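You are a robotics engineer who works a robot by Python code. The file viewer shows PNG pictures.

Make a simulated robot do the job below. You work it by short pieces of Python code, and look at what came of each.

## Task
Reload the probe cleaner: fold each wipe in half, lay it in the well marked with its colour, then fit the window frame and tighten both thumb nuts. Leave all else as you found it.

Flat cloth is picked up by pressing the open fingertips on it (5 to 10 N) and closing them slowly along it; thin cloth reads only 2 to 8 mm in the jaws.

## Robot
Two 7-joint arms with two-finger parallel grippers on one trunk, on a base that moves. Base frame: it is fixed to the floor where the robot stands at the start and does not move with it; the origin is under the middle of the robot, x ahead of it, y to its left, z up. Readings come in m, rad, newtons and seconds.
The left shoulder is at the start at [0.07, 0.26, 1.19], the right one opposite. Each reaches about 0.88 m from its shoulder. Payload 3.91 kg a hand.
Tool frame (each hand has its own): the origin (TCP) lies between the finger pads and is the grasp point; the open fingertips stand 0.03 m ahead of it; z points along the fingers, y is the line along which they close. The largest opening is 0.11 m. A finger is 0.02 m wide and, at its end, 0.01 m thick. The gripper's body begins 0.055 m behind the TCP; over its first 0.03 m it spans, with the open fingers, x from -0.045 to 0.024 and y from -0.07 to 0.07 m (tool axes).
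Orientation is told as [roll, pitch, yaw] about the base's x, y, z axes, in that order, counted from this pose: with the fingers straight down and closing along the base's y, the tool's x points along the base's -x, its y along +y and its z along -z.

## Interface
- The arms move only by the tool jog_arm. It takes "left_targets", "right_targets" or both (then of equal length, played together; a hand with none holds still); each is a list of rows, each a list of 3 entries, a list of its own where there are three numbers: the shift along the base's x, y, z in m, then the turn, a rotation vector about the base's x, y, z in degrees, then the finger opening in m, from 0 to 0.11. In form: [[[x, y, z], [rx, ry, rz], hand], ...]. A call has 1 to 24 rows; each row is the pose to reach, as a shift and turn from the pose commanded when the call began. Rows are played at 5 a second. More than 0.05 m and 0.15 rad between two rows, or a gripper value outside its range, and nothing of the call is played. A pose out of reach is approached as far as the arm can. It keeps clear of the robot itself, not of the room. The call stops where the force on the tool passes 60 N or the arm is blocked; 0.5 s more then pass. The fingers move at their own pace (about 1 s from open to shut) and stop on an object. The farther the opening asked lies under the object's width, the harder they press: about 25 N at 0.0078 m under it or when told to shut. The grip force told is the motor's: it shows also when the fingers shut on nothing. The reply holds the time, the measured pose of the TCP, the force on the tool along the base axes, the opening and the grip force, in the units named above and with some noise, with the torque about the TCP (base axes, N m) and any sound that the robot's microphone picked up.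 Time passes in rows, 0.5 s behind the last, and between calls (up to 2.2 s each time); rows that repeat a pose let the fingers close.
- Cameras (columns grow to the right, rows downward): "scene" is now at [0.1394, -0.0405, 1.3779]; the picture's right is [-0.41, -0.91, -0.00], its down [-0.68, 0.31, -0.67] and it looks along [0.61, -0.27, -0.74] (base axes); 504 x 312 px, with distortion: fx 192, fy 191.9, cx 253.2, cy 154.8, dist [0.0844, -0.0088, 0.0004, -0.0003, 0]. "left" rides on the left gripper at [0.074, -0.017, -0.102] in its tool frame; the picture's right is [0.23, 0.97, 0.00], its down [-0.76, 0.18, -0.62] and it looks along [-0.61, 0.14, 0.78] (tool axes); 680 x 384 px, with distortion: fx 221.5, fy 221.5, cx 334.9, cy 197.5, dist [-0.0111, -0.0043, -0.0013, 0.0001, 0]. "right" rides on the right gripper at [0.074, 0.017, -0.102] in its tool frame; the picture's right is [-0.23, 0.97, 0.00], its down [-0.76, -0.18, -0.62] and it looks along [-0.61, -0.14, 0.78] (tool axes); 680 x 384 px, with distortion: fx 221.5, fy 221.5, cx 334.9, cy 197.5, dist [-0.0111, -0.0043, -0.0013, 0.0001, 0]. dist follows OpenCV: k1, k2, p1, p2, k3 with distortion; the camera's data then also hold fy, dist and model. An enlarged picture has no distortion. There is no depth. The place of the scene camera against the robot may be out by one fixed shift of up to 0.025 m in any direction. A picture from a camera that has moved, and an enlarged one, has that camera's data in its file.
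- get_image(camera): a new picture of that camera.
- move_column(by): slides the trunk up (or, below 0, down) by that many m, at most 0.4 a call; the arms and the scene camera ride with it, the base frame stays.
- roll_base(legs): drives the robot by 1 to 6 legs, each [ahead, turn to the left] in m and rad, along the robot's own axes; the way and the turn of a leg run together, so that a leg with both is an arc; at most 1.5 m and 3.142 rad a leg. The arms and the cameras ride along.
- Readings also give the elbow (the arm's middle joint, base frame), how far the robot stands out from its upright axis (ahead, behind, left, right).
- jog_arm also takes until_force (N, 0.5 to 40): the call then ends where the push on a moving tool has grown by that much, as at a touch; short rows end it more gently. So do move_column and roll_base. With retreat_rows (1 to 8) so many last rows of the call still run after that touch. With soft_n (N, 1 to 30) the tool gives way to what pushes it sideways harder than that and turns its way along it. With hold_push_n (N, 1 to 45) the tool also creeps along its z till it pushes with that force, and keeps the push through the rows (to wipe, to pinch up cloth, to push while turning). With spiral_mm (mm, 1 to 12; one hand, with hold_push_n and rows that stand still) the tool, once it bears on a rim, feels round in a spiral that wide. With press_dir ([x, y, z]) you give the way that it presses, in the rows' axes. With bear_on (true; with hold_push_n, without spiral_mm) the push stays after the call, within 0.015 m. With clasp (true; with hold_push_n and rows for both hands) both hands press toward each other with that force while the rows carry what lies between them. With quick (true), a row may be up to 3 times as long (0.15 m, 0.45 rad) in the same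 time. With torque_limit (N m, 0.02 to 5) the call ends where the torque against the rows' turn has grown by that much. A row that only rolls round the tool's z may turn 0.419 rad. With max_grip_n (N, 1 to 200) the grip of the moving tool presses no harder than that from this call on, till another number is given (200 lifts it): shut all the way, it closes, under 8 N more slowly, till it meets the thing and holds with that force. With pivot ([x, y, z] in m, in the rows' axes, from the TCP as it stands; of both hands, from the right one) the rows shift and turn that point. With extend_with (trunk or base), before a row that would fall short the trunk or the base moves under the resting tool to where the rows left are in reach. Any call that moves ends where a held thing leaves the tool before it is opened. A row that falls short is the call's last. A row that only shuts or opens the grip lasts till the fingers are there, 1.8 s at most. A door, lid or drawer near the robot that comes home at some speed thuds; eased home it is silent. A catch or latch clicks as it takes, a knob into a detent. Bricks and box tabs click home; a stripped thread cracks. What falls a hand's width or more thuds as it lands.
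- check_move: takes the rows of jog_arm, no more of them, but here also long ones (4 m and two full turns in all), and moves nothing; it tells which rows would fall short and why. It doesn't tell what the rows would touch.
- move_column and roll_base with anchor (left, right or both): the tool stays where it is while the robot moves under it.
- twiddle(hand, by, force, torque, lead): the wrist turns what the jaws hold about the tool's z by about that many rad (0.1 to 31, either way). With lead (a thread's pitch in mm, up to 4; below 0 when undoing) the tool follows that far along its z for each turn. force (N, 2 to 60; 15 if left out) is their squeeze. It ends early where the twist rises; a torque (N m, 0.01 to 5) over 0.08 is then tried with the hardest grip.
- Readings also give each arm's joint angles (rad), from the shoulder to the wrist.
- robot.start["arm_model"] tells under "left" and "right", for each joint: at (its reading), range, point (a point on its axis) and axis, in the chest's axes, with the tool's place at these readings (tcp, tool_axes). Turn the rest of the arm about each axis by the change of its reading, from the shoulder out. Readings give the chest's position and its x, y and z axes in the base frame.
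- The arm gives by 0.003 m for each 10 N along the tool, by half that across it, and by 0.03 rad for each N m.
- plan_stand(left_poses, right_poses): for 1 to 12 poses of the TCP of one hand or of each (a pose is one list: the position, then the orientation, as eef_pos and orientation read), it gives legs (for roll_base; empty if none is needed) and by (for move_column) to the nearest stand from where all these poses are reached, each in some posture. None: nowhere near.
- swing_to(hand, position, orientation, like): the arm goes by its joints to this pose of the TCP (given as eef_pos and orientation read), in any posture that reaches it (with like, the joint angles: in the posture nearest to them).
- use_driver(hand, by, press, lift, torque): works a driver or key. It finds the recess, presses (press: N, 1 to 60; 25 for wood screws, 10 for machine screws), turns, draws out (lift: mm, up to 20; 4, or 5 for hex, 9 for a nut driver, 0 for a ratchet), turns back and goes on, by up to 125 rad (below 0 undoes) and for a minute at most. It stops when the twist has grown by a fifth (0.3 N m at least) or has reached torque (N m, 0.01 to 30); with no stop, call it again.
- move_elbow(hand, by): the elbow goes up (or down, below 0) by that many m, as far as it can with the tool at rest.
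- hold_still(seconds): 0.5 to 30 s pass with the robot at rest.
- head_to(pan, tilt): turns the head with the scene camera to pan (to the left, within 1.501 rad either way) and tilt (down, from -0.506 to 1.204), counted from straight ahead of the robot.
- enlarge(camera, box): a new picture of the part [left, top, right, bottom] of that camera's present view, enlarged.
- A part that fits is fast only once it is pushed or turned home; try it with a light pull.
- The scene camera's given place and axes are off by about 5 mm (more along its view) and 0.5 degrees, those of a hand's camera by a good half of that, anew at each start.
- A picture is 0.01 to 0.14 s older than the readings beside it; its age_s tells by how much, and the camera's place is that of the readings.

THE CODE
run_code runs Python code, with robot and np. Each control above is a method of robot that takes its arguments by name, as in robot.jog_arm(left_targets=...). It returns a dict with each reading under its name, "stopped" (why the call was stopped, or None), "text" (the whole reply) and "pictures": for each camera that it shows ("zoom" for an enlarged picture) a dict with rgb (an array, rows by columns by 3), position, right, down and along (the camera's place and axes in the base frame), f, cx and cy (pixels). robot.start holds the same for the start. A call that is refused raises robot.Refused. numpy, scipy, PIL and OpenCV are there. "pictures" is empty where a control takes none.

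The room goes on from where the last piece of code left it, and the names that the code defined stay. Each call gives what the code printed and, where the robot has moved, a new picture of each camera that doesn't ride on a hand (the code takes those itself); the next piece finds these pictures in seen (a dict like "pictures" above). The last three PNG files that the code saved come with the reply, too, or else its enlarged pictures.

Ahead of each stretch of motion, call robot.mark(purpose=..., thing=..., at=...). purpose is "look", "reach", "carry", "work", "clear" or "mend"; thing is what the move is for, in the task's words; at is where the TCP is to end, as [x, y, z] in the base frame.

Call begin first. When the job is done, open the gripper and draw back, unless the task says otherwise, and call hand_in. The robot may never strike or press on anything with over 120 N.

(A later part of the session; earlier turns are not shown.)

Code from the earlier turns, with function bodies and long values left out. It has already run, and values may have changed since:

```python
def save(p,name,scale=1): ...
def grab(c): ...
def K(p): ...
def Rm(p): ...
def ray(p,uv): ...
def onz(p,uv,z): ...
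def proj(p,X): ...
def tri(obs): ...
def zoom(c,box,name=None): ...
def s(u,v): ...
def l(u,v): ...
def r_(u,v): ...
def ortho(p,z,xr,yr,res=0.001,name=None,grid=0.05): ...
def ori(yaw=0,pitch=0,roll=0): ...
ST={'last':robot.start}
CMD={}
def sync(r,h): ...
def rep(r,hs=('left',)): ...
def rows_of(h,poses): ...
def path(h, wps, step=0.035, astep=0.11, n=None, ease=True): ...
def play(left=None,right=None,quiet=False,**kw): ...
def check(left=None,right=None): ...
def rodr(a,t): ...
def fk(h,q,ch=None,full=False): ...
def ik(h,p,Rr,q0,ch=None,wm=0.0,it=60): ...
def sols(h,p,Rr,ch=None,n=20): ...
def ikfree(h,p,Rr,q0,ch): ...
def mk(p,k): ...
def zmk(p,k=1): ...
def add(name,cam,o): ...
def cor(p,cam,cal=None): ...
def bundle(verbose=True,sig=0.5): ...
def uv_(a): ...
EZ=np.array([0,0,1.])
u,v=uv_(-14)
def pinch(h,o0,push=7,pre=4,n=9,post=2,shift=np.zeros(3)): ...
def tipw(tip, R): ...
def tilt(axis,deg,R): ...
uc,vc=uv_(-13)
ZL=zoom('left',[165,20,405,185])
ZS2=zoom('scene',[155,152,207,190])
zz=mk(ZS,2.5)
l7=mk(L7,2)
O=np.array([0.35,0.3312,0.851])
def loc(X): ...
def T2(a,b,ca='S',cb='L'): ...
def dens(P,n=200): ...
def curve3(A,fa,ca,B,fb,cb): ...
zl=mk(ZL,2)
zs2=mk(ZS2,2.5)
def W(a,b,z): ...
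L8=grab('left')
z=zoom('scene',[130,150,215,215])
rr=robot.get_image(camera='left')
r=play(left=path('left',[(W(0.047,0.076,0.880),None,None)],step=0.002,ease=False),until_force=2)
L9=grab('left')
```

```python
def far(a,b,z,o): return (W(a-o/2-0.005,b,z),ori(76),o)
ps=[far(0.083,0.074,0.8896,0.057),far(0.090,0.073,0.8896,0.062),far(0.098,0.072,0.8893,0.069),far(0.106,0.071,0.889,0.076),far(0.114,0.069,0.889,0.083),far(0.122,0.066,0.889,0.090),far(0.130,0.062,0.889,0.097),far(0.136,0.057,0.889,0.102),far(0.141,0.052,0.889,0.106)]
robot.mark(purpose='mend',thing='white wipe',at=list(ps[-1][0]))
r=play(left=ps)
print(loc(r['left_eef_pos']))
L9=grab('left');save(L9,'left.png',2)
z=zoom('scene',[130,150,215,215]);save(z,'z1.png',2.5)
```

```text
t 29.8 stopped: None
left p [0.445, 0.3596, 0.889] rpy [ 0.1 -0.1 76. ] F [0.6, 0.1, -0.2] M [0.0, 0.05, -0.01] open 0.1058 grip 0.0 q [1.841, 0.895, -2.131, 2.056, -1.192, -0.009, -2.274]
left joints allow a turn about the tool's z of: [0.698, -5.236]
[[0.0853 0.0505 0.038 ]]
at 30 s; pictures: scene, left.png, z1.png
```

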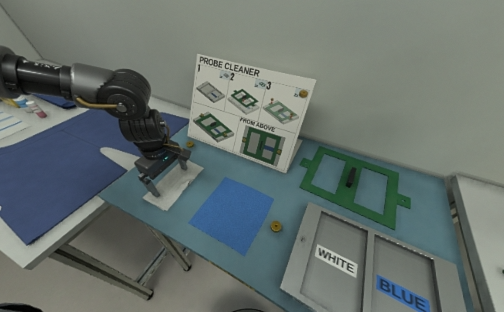

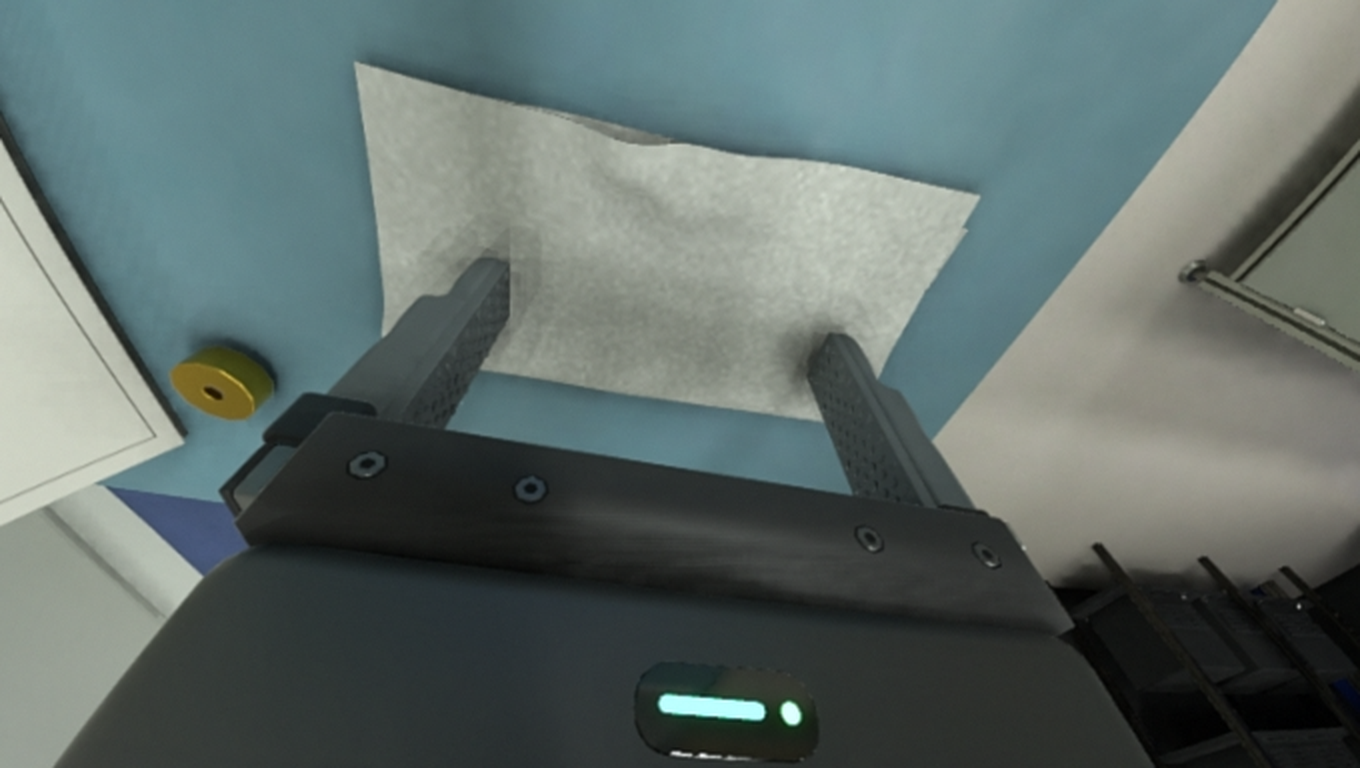

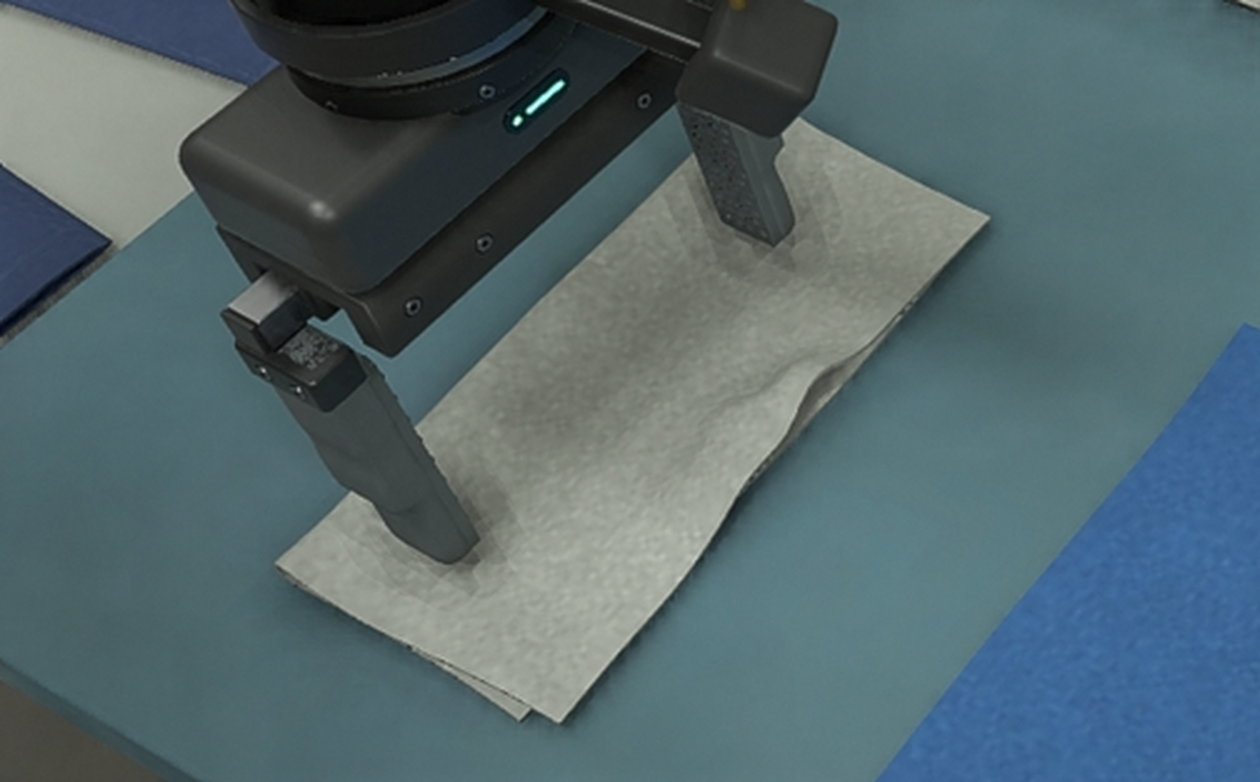

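```python
l9=mk(L9,2);zz=mk(z,2.5)
print(loc(onz(cor(L9,'L'),[l9(355,62)[1],l9(980,196)[1],l9(968,230)[1],l9(815,420)[1],l9(483,371)[1]],0.852)))
print(loc(onz(cor(z,'S'),[zz(990,216)[1],zz(560,723)[1],zz(521,721)[1],zz(276,568)[1]],0.852)))
robot.mark(purpose='reach',thing='white wipe',at=list(W(0.031,0.044,0.886)))
r=play(left=path('left',[(W(0.078,0.050,0.902),ori(76),0.095),(W(0.045,0.045,0.906),ori(76),0.055),(W(0.031,0.044,0.897),ori(76),0.044)],step=0.011))
print(loc(r['left_eef_pos']))
r=play(left=path('left',[(W(0.031,0.044,0.878),None,None)],step=0.004,ease=False),until_force=3)
print(loc(r['left_eef_pos']))
robot.mark(purpose='work',thing='white wipe',at=list(W(0.031,0.044,0.885)))
r=pinch('left',0.044,push=8,n=11,post=4)
L10=grab('left');save(L10,'left.png',2)
z=zoom('scene',[130,150,215,215]);save(z,'z1.png',2.5)
```

```text
[[ 0.1806  0.0012  0.001 ]
 [ 0.0044 -0.0069  0.001 ]
 [ 0.0014  0.0029  0.001 ]
 [ 0.0135  0.0889  0.001 ]
 [ 0.1515  0.0948  0.001 ]]
[[ 0.179   0.0008  0.001 ]
 [ 0.004  -0.0076  0.001 ]
 [ 0.      0.001   0.001 ]
 [ 0.0018  0.0865  0.001 ]]
t 31.8 stopped: None
left p [0.3905, 0.3667, 0.8973] rpy [-0.2 -0.3 76. ] F [-0.4, 0.7, -0.4] M [-0.03, -0.01, -0.02] open 0.0438 grip 0.0 q [1.888, 0.991, -2.154, 2.262, -1.222, -0.068, -2.176]
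left joints allow a turn about the tool's z of: [0.698, -5.061]
[[0.0307 0.0442 0.0463]]
t 33.4 stopped: stopped in row 5 (left hand): the force on the tool changed by as much as was asked; the commanded pose now lies on the row's line, as far along as the tool got
left p [0.3911, 0.3657, 0.883] rpy [-0.1 -0.3 76.1] F [0.4, -0.4, 1.7] M [-0.01, 0.05, 0.07] open 0.0438 grip 0.1 q [1.847, 0.986, -2.155, 2.244, -1.203, -0.099, -2.189]
left joints allow a turn about the tool's z of: [0.698, -5.061] | stopped in row 5 (left hand): the force on the tool changed by as much as was asked; the commanded pose now lies on the row's line, as far along as the tool got
[[0.0315 0.0434 0.032 ]]
t 42.3 stopped: None
left p [0.3885, 0.3667, 0.8812] rpy [ 0.   0.1 75.6] F [-2.5, 0.5, 8.1] M [0.0, 0.07, 0.0] open 0.0028 grip 4.4 q [1.84, 0.991, -2.15, 2.238, -1.201, -0.093, -2.204]
left joints allow a turn about the tool's z of: [0.698, -5.061]
at 42 s; pictures: scene, left.png, z1.png
```

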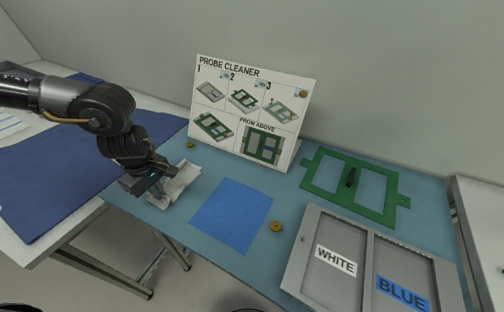

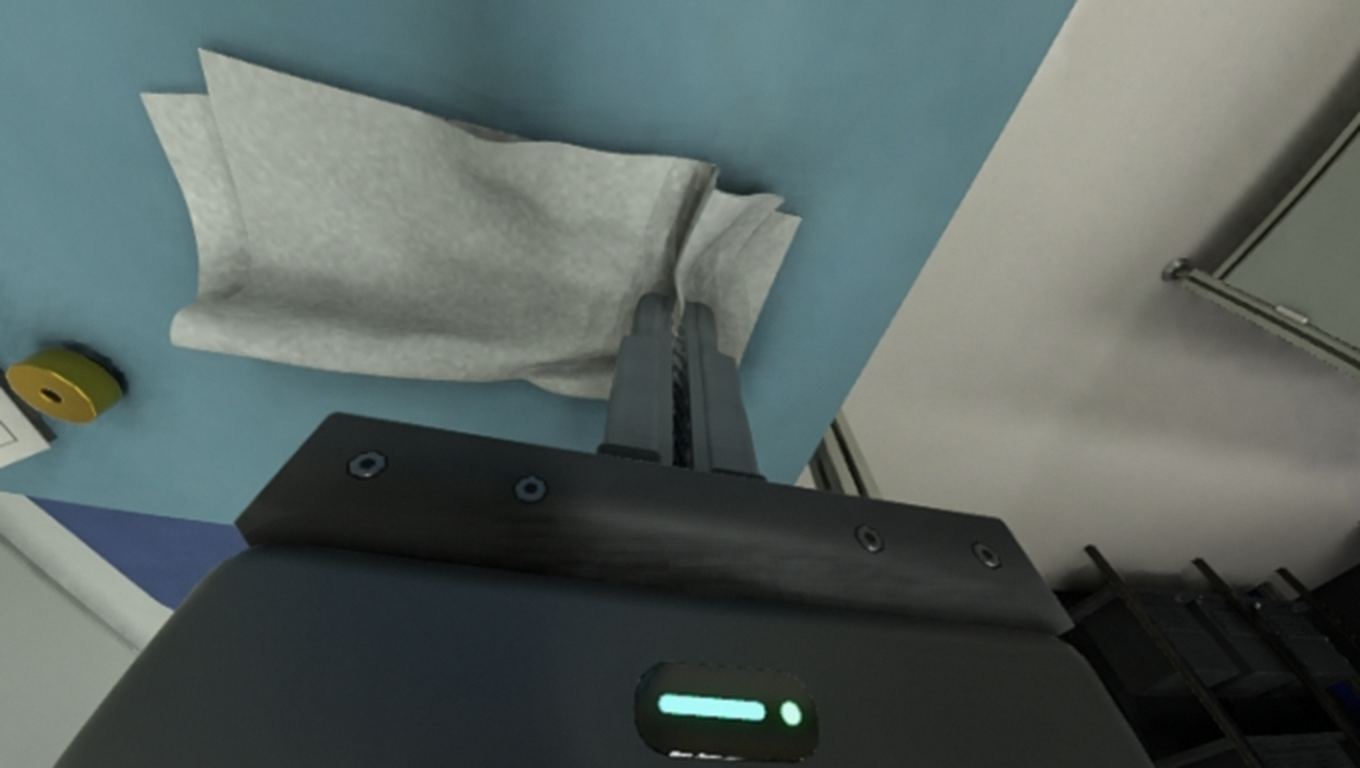

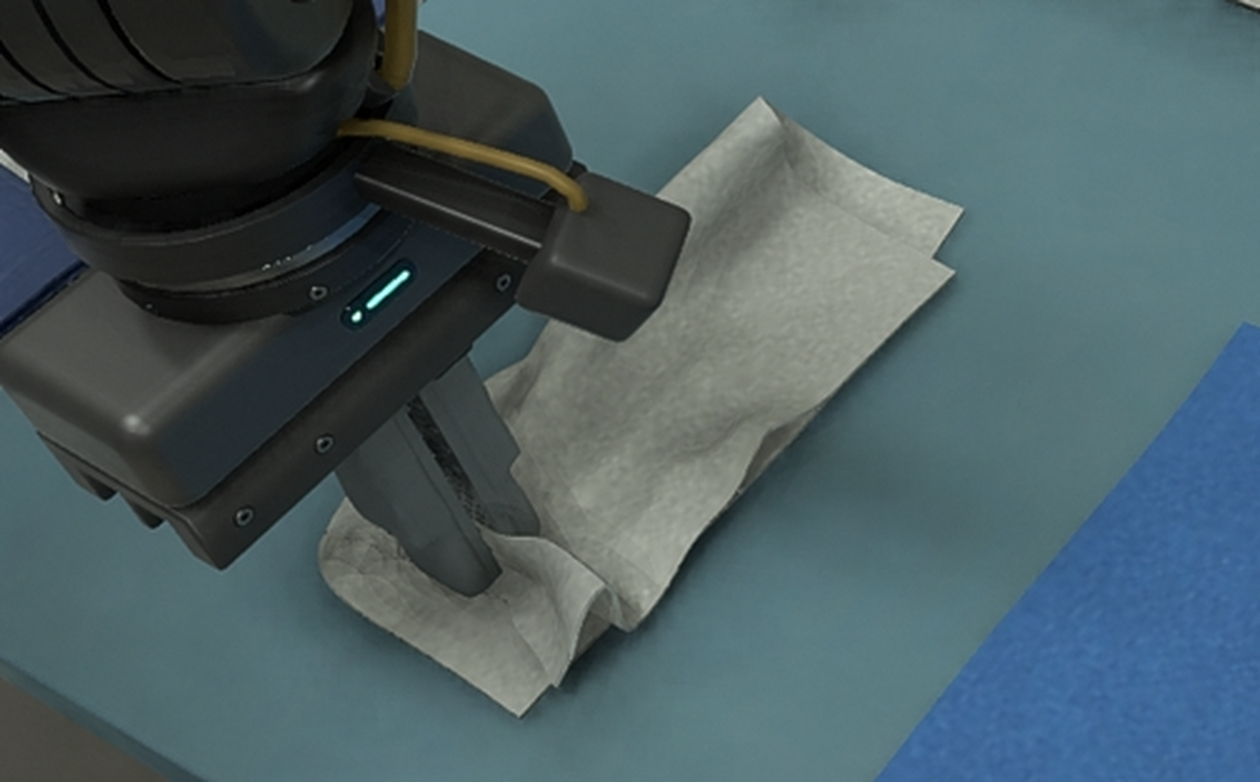

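```python
robot.mark(purpose='mend',thing='white wipe',at=list(W(0.031,0.044,0.883)))
c=CMD['left']
ps=[(c['p']+u*0.002*i/6,c['R'],0.003+0.041*i/6) for i in range(1,7)]
r=play(left=ps,hold_push_n=4)
L10=grab('left');save(L10,'left.png',2)
z=zoom('scene',[130,150,215,215]);save(z,'z1.png',2.5)
print(loc(r['left_eef_pos']))
```

```text
t 43.9 stopped: None
left p [0.3914, 0.366, 0.8829] rpy [-0.2 -0.1 76. ] F [1.0, 0.7, 4.5] M [0.03, 0.11, -0.01] open 0.0436 grip 0.1 q [1.84, 0.986, -2.147, 2.238, -1.203, -0.099, -2.196]
left joints allow a turn about the tool's z of: [0.698, -5.061]
[[0.0318 0.0438 0.0319]]
at 44 s; pictures: scene, left.png, z1.png
```

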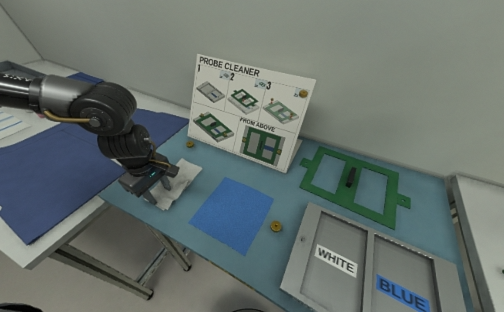

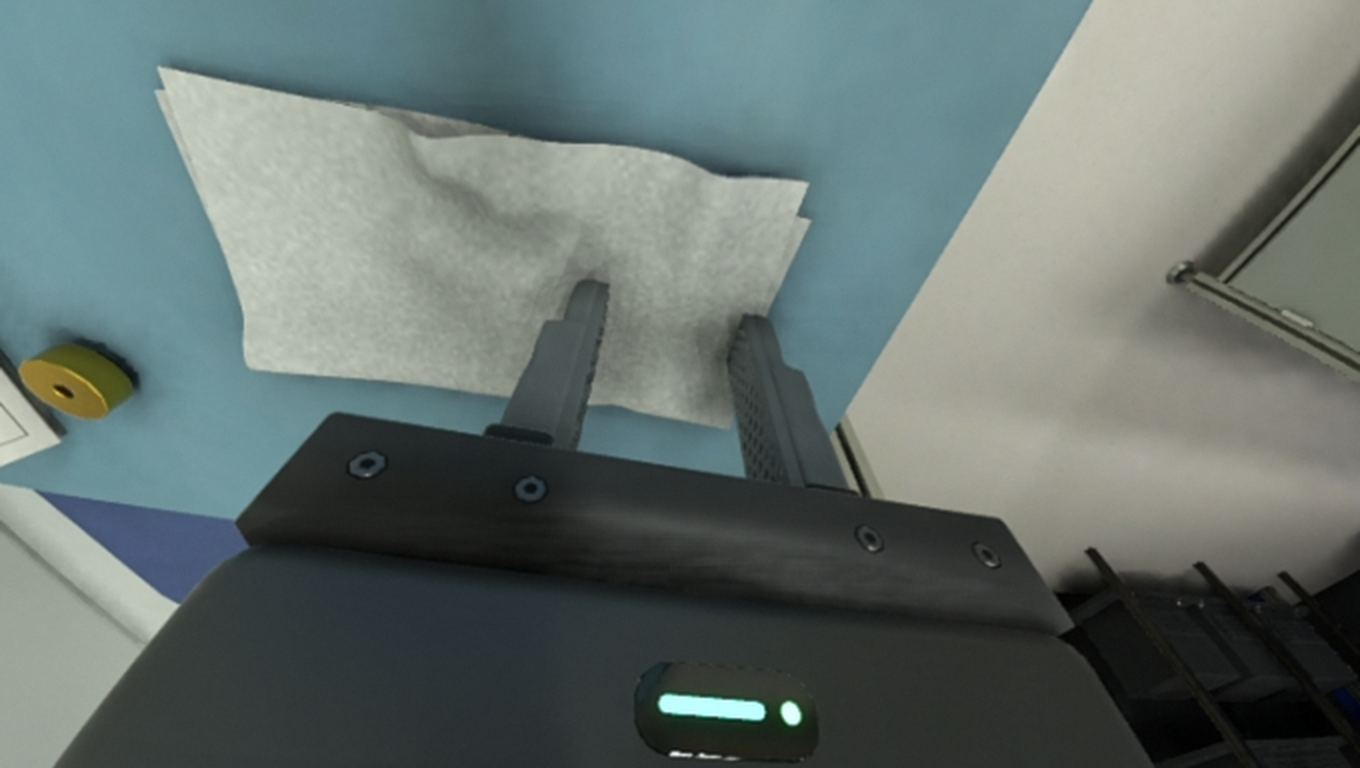

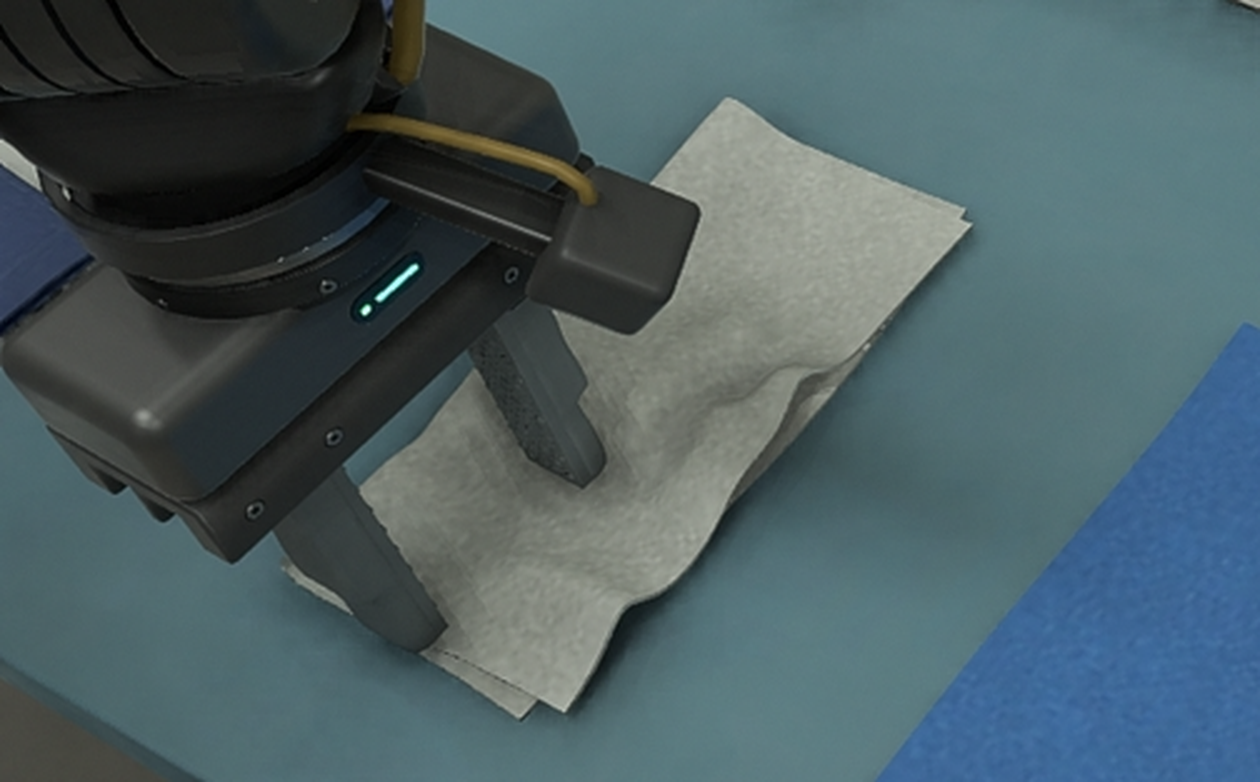

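```python
Rp=tilt(v,-2.0,ori(76))
print('near finger dz',Rp.apply([0,1,0]),Rp.apply([0,1,0])@u)
def tipW(a,b,z,R): return tipw(W(a,b,z),R)
robot.mark(purpose='mend',thing='white wipe',at=list(W(0.017,0.044,0.882)))
r=play(left=[(W(0.031,0.044,0.889),ori(76),0.044),(W(0.029,0.044,0.894),ori(76),0.044),(tipW(0.022,0.044,0.865,Rp),Rp,0.047),(tipW(0.017,0.044,0.863,Rp),Rp,0.047),(tipW(0.017,0.044,0.860,Rp),Rp,0.047)])
print(loc(r['left_eef_pos']))
r=play(left=path('left',[(tipW(0.017,0.044,0.846,Rp),None,None)],step=0.004,ease=False),until_force=3)
print(loc(r['left_eef_pos']))
L10=grab('left');save(L10,'left.png',2)
z=zoom('scene',[130,170,190,215]);save(z,'z1.png',2.5)
```

```text
near finger dz [-0.9697  0.2418 -0.0349] -0.9993908270190958
t 45.3 stopped: None
left p [0.3762, 0.3693, 0.8893] rpy [-1.8  0.2 76. ] F [-0.5, 0.3, 0.6] M [0.01, 0.01, 0.0] open 0.0465 grip 0.1 q [1.859, 1.04, -2.14, 2.311, -1.216, -0.127, -2.178]
left joints allow a turn about the tool's z of: [0.698, -5.061]
[[0.0162 0.0433 0.0383]]
t 46.6 stopped: stopped in row 4 (left hand): the force on the tool changed by as much as was asked; the commanded pose now lies on the row's line, as far along as the tool got
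left p [0.3782, 0.3706, 0.8814] rpy [-1.7  0.3 75.9] F [0.5, -0.5, 0.8] M [-0.01, -0.01, -0.02] open 0.0467 grip 0.4 q [1.834, 1.042, -2.14, 2.3, -1.206, -0.147, -2.19]
left joints allow a turn about the tool's z of: [0.698, -5.061] | stopped in row 4 (left hand): the force on the tool changed by as much as was asked; the commanded pose now lies on the row's line, as far along as the tool got
[[0.0178 0.0451 0.0304]]
at 47 s; pictures: scene, left.png, z1.png
```

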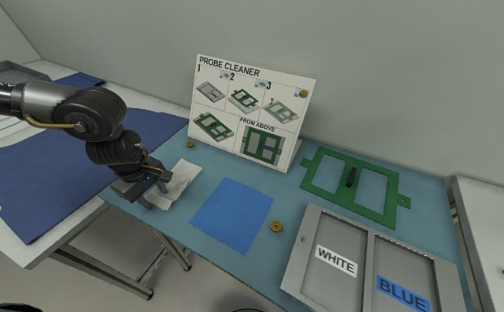

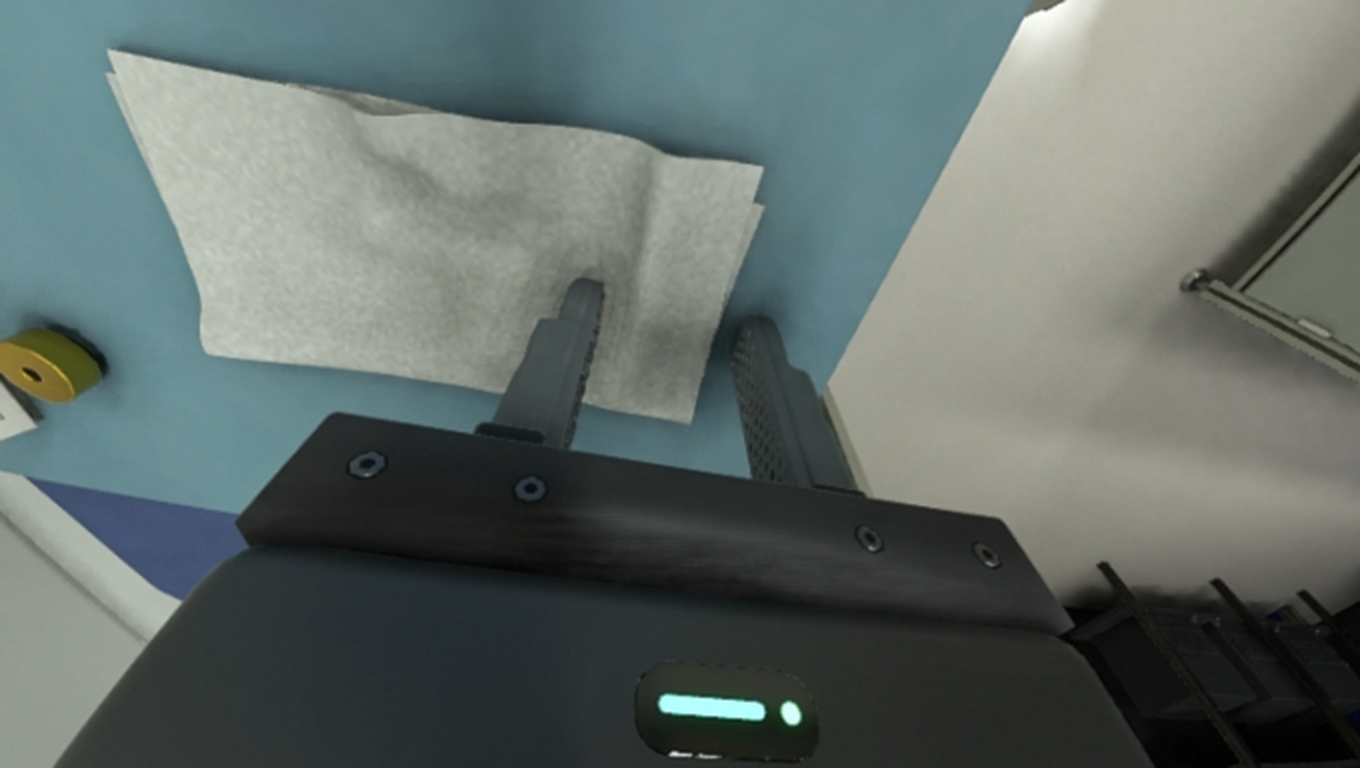

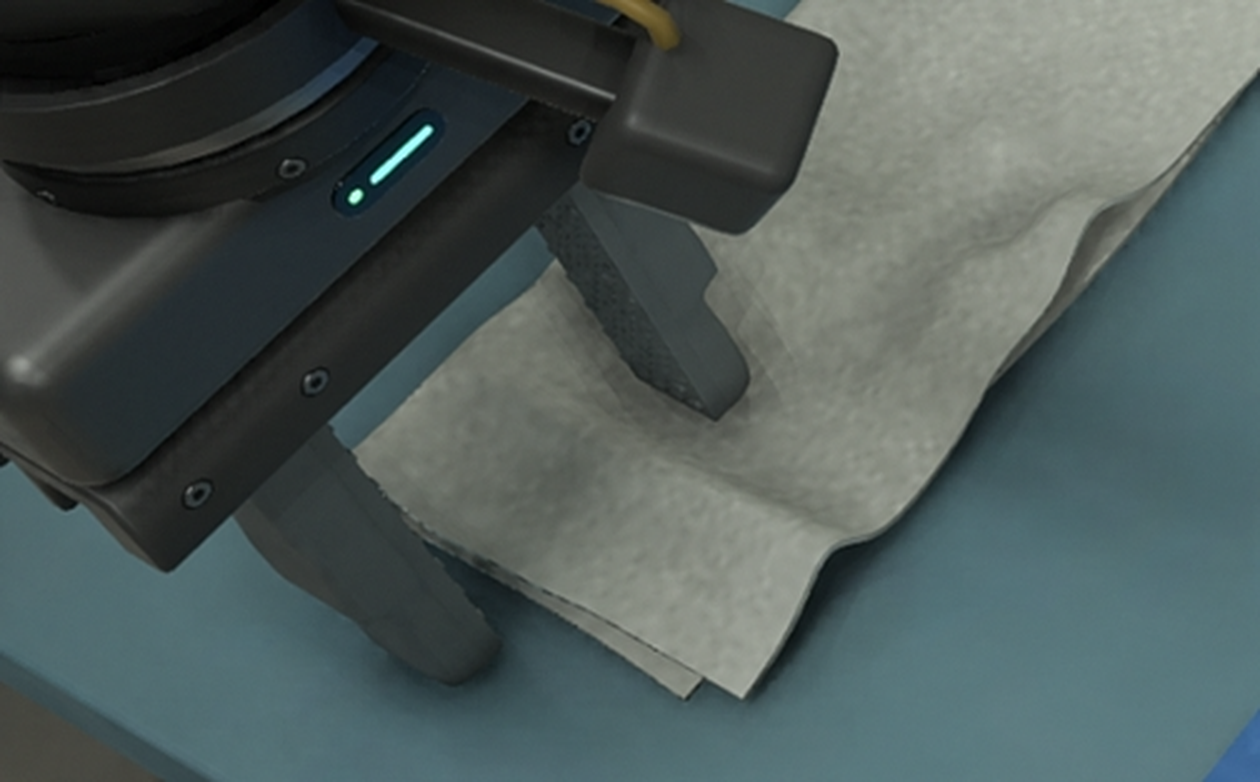

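```python
robot.mark(purpose='work',thing='white wipe',at=list(W(0.040,0.044,0.882)))
c=CMD['left']
ps=[(c['p'],c['R'],0.047)]*3+[(c['p']+u*0.002*i,c['R'],0.047-0.004*i) for i in range(1,7)]
r=play(left=ps,hold_push_n=6)
print(loc(r['left_eef_pos']))
L10=grab('left');save(L10,'left.png',2)
z=zoom('scene',[130,170,190,215]);save(z,'z1.png',2.5)
```

```text
t 48.8 stopped: None
left p [0.3873, 0.3688, 0.8814] rpy [-1.9 -0.1 75.7] F [-2.8, 1.1, 6.7] M [0.0, 0.01, 0.0] open 0.0213 grip 0.1 q [1.826, 1.021, -2.131, 2.269, -1.203, -0.14, -2.203]
left joints allow a turn about the tool's z of: [0.698, -5.061]
[[0.0271 0.0455 0.0304]]
at 49 s; pictures: scene, left.png, z1.png
```

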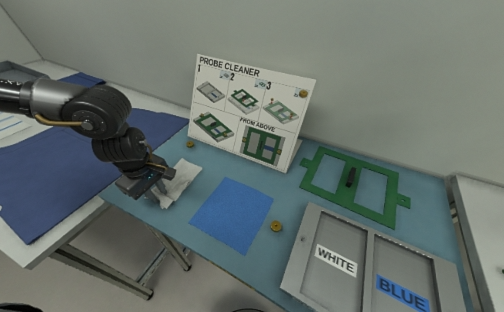

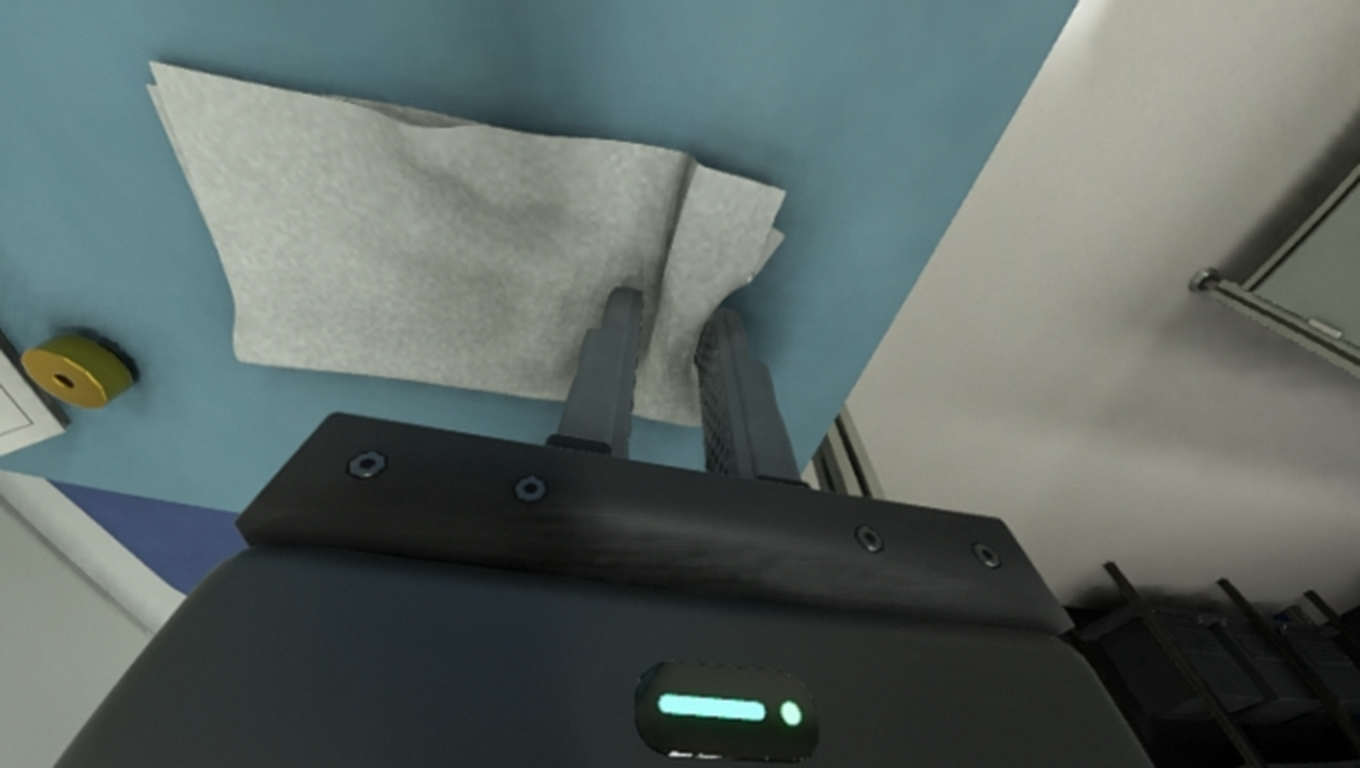

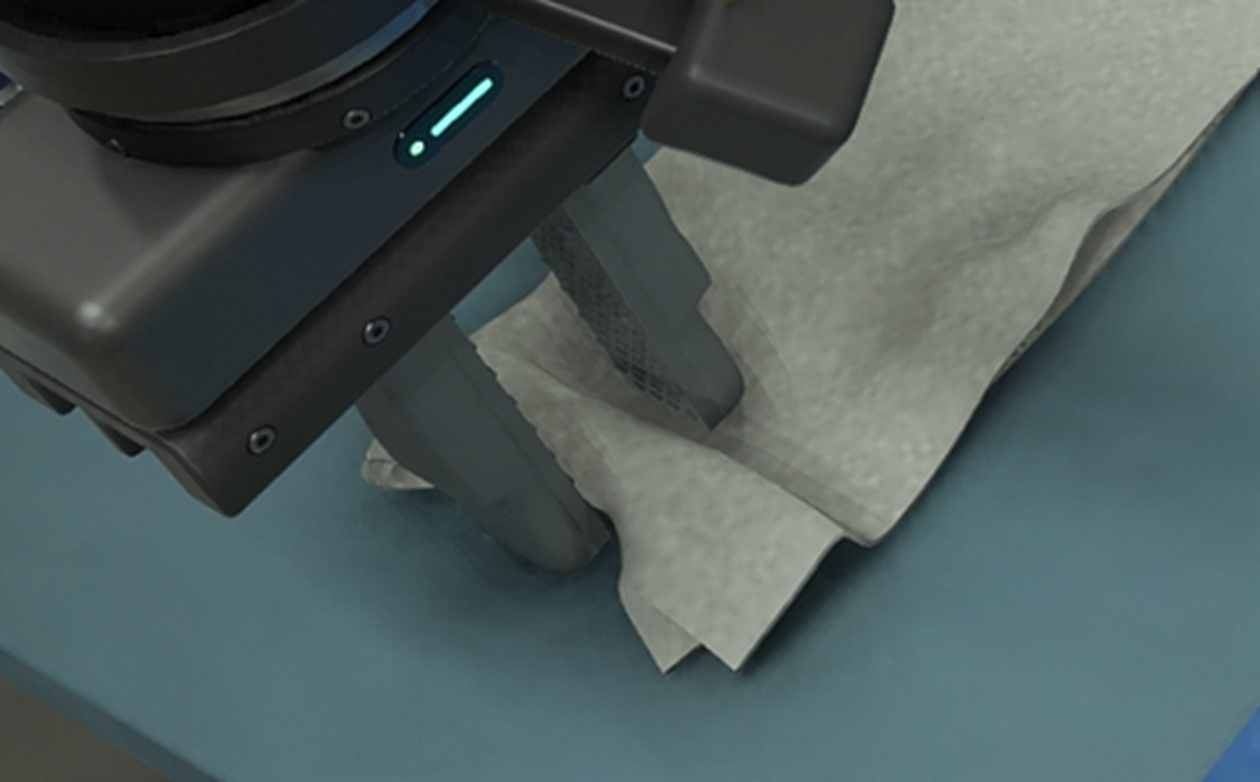

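```python
c=CMD['left']
ps=[(c['p']+u*0.002*i,c['R'],max(0,0.021-0.0042*i)) for i in range(1,6)]+[(c['p']+u*0.010,c['R'],0.0)]*2
r=play(left=ps,hold_push_n=5)
print(loc(r['left_eef_pos']))
L10=grab('left');save(L10,'left.png',2)
z=zoom('scene',[130,170,190,215]);save(z,'z1.png',2.5)
z=zoom('left',[290,90,400,200]);save(z,'z2.png',1.5)
```

```text
t 50.4 stopped: None
left p [0.3963, 0.365, 0.8812] rpy [-1.8 -0.1 75.7] F [-3.5, 0.7, 5.6] M [0.02, 0.06, 0.01] open 0.0052 grip 3.1 q [1.82, 0.998, -2.122, 2.234, -1.203, -0.122, -2.21]
left joints allow a turn about the tool's z of: [0.698, -5.061]
[[0.0367 0.044  0.0302]]
at 50 s; pictures: scene, left.png, z1.png, z2.png
```

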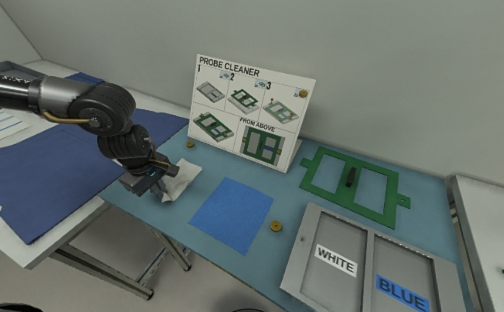

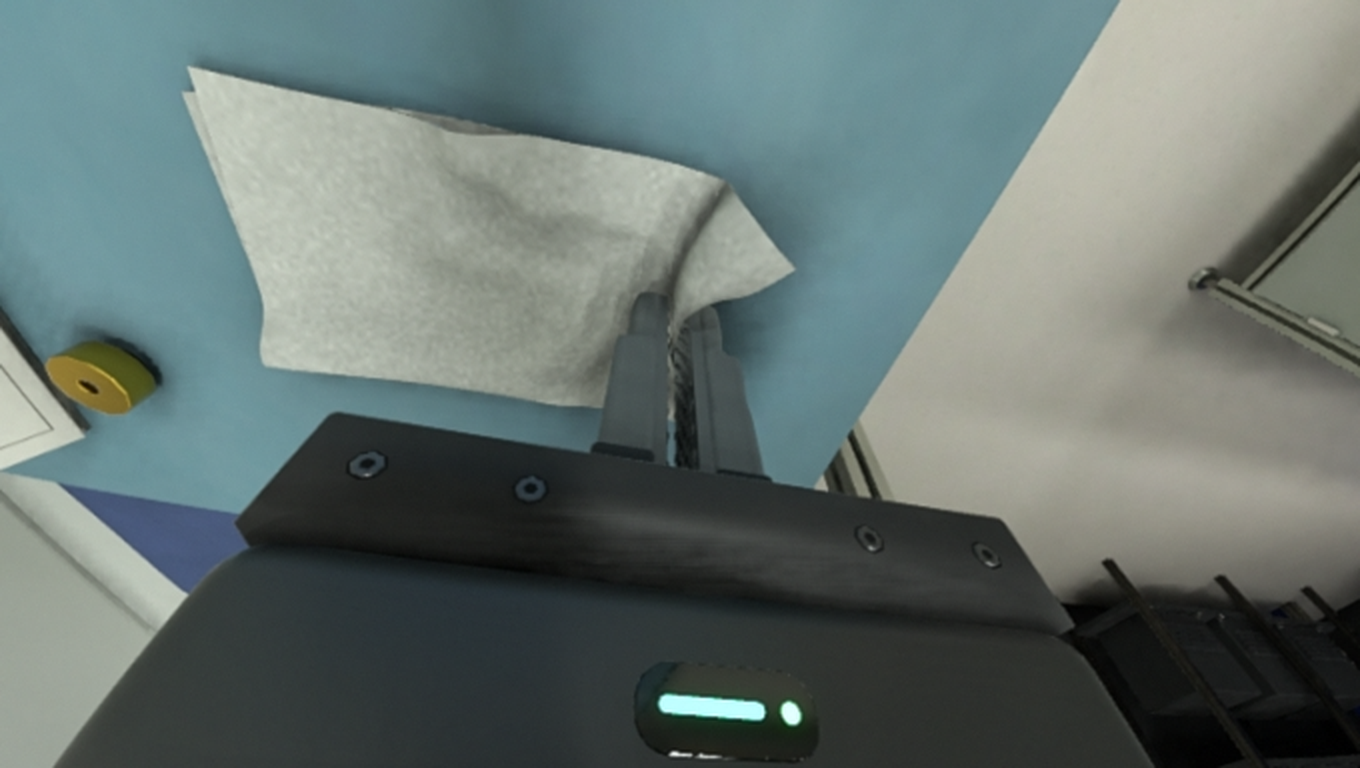

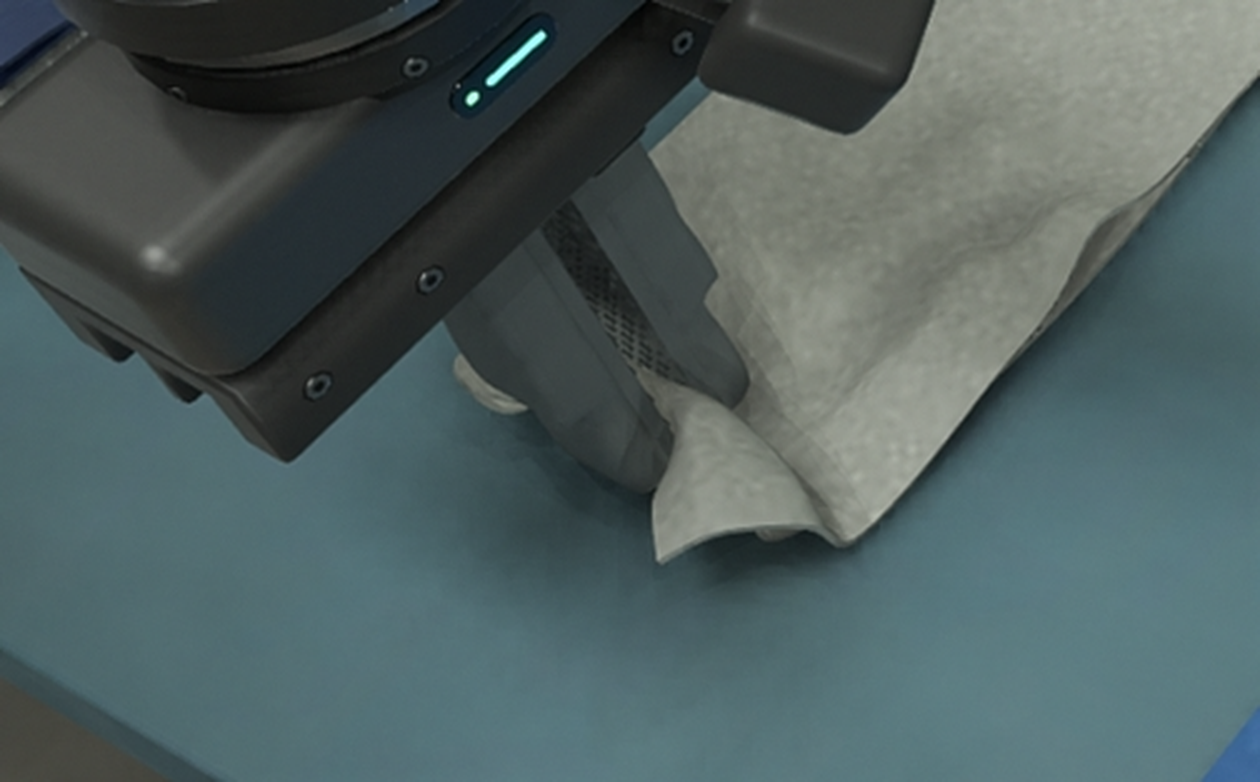

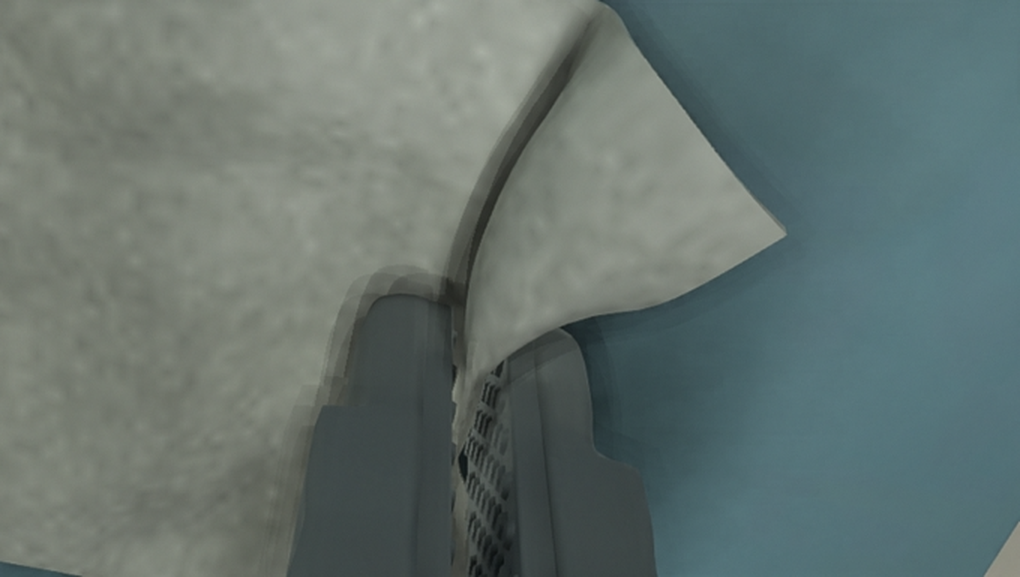

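```python
robot.mark(purpose='carry',thing='white wipe',at=list(W(0.11,0.03,1.065)))
ps=path('left',[(W(0.040,0.044,0.905),None,0),(W(0.075,0.044,0.98),ori(76),0),(W(0.11,0.03,1.065),ori(76),0)],step=0.022)
r=play(left=ps)
L11=grab('left');save(L11,'left.png',2)
z=zoom('scene',[90,90,230,215]);save(z,'z1.png',2.5)
```

```text
t 53.3 stopped: None
left p [0.466, 0.3346, 1.0633] rpy [-0.2  0.3 76. ] F [-0.5, 0.3, 0.1] M [-0.01, 0.03, -0.01] open 0.0032 grip 25.3 q [2.311, 0.768, -2.194, 2.033, -1.272, 0.422, -2.218]
left joints allow a turn about the tool's z of: [0.698, -5.236]
at 54 s; pictures: scene, left.png, z1.png
```

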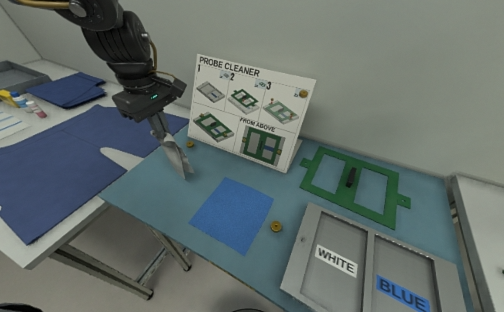

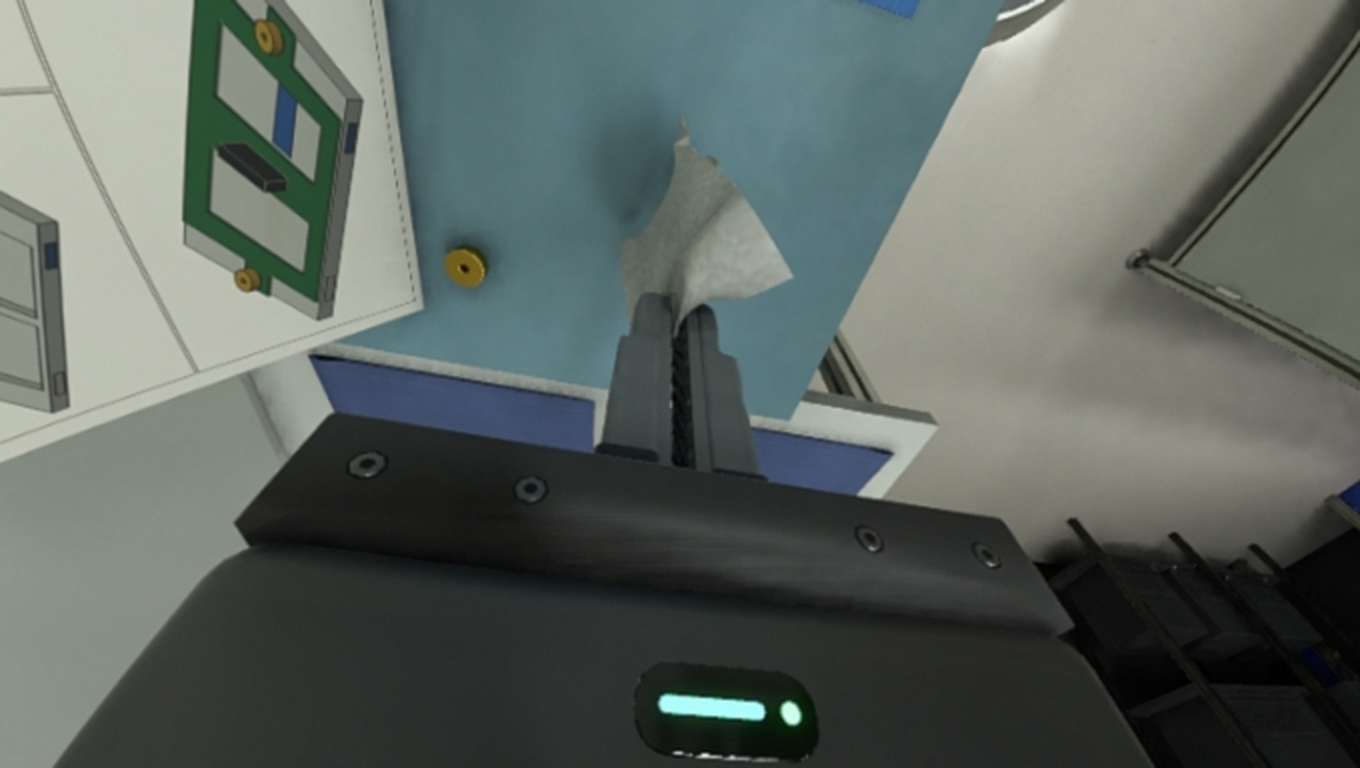

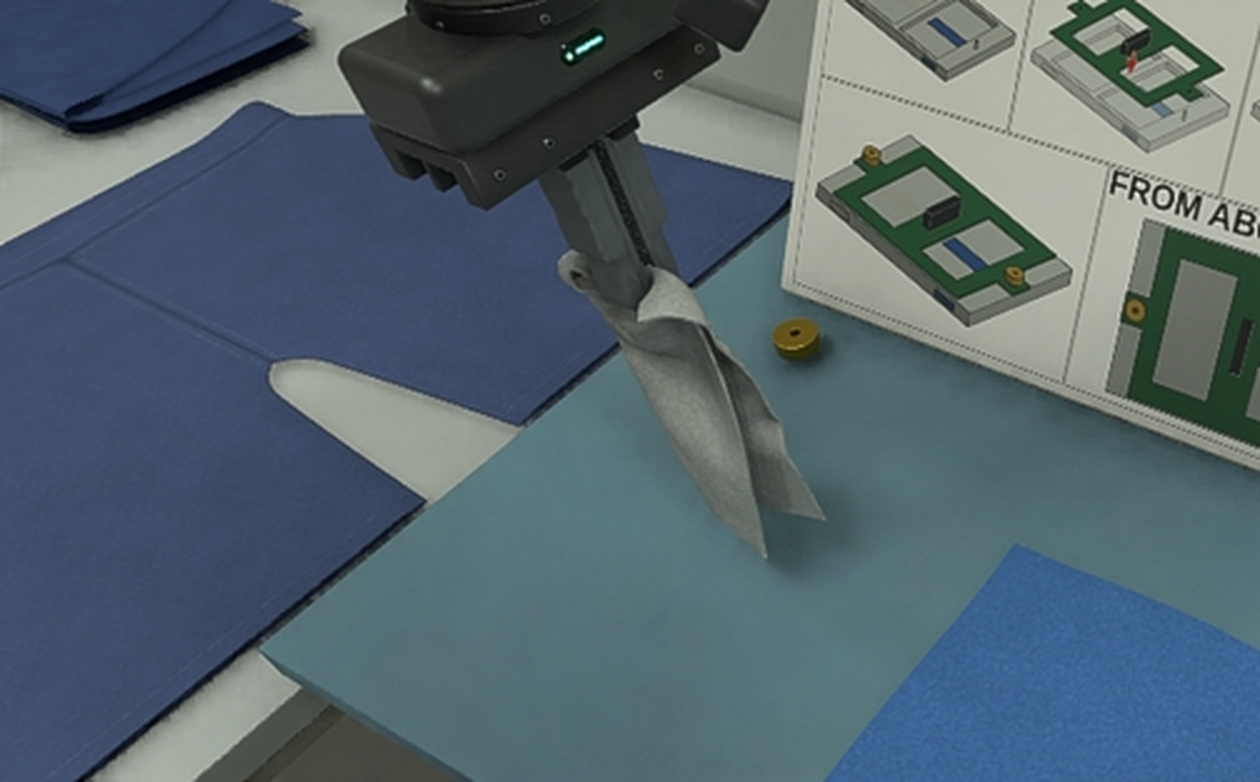

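```python
ZS=z;zz=mk(ZS,2.5)
ZL=zoom('left',[280,40,420,175]);save(ZL,'z2.png',2)
l11=mk(L11,2)
tipn=np.array(ST['last']['left_eef_pos'])-EZ*0.03
for a in [(767,558),(826,519)]:
    for b in [(683,117),(718,160)]:
        X,e=T2(zz(*a),l11(*b));print(a,b,(X-tipn)@u,(X-tipn)@v,(X-tipn)[2],e)
X,e=T2(zz(796,333),l11(464,267));print('nut2',X,e)
add('nut2','S',zz(796,333));add('nut2','L',l11(464,267));add('nut2','L',l7(247,304));add('nut2','L',mk(L8,2)(88,310))
PT=bundle()
CW=np.array([0.336,-0.1325,0])
def WW(a,b,z): return CW+uc*a+vc*b+EZ*z
Rl=tilt(uc,-10,ori(77))
ps=path('left',[([0.45,0.1,1.08],tilt(uc,-4,ori(77)),0),(tipw(WW(0.125,0,1.035),Rl),Rl,0)],step=0.03)
check(left=ps);print(len(ps))
```

```text
(767, 558) (683, 117) -0.003977227187595913 -0.0337573923195198 -0.1552064582238195 0.01092940698684383
(767, 558) (718, 160) -0.017432749203132755 -0.028508190823528845 -0.14753407155617126 0.003593554048494687
(826, 519) (683, 117) 0.008485329389294222 -0.0459208695477896 -0.13602311683480095 0.0043031627370584925
(826, 519) (718, 160) -0.005215927355861626 -0.04394813486560976 -0.12128121035262274 0.01732090898508507
nut2 [0.6189 0.3874 0.8602] 0.0003294985012087019
{'L': array([-0.0004, -0.0005, -0.002 ,  0.012 ,  0.0011,  0.0028]), 'R': array([-0.0006, -0.0003,  0.0005,  0.0004,  0.0022,  0.0023]), 'S': array([ 0.0018,  0.0045, -0.0068,  0.0035, -0.0084,  0.0005]), 'Sf': array([ 0.0054,  0.0008, -0.0176])} rms 0.7442170866831329
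bl_fl [0.5069 0.2052 0.8509]
bl_fr [0.4625 0.0336 0.8515]
bl_nl [0.3338 0.2485 0.8511]
bl_nr [0.2913 0.0761 0.8519]
cl_fl [ 0.4671 -0.0649  0.8715]
cl_fr [ 0.3956 -0.3772  0.8723]
cl_nl [ 0.2477 -0.014   0.8715]
fr_fr [ 0.6669 -0.3475  0.8508]
fr_nl [ 0.5274 -0.0376  0.8505]
fr_nr [ 0.4564 -0.2879  0.8503]
holeL [ 0.6381 -0.0507  0.8493]
holeR [ 0.5556 -0.3318  0.8536]
nut1 [0.3773 0.0137 0.8669]
nut2 [0.6155 0.3845 0.8666]
wB_fl [ 0.4193 -0.2275  0.871 ]
wB_fr [ 0.3933 -0.337   0.8729]
wW_fr [ 0.4224 -0.2117  0.8721]
wh_fr [0.522  0.2814 0.8514]
wh_nl [0.3911 0.498  0.8517]
wh_nr [0.3478 0.324  0.8519]
every row is in reach
21
at 54 s; pictures: scene, z2.png
```

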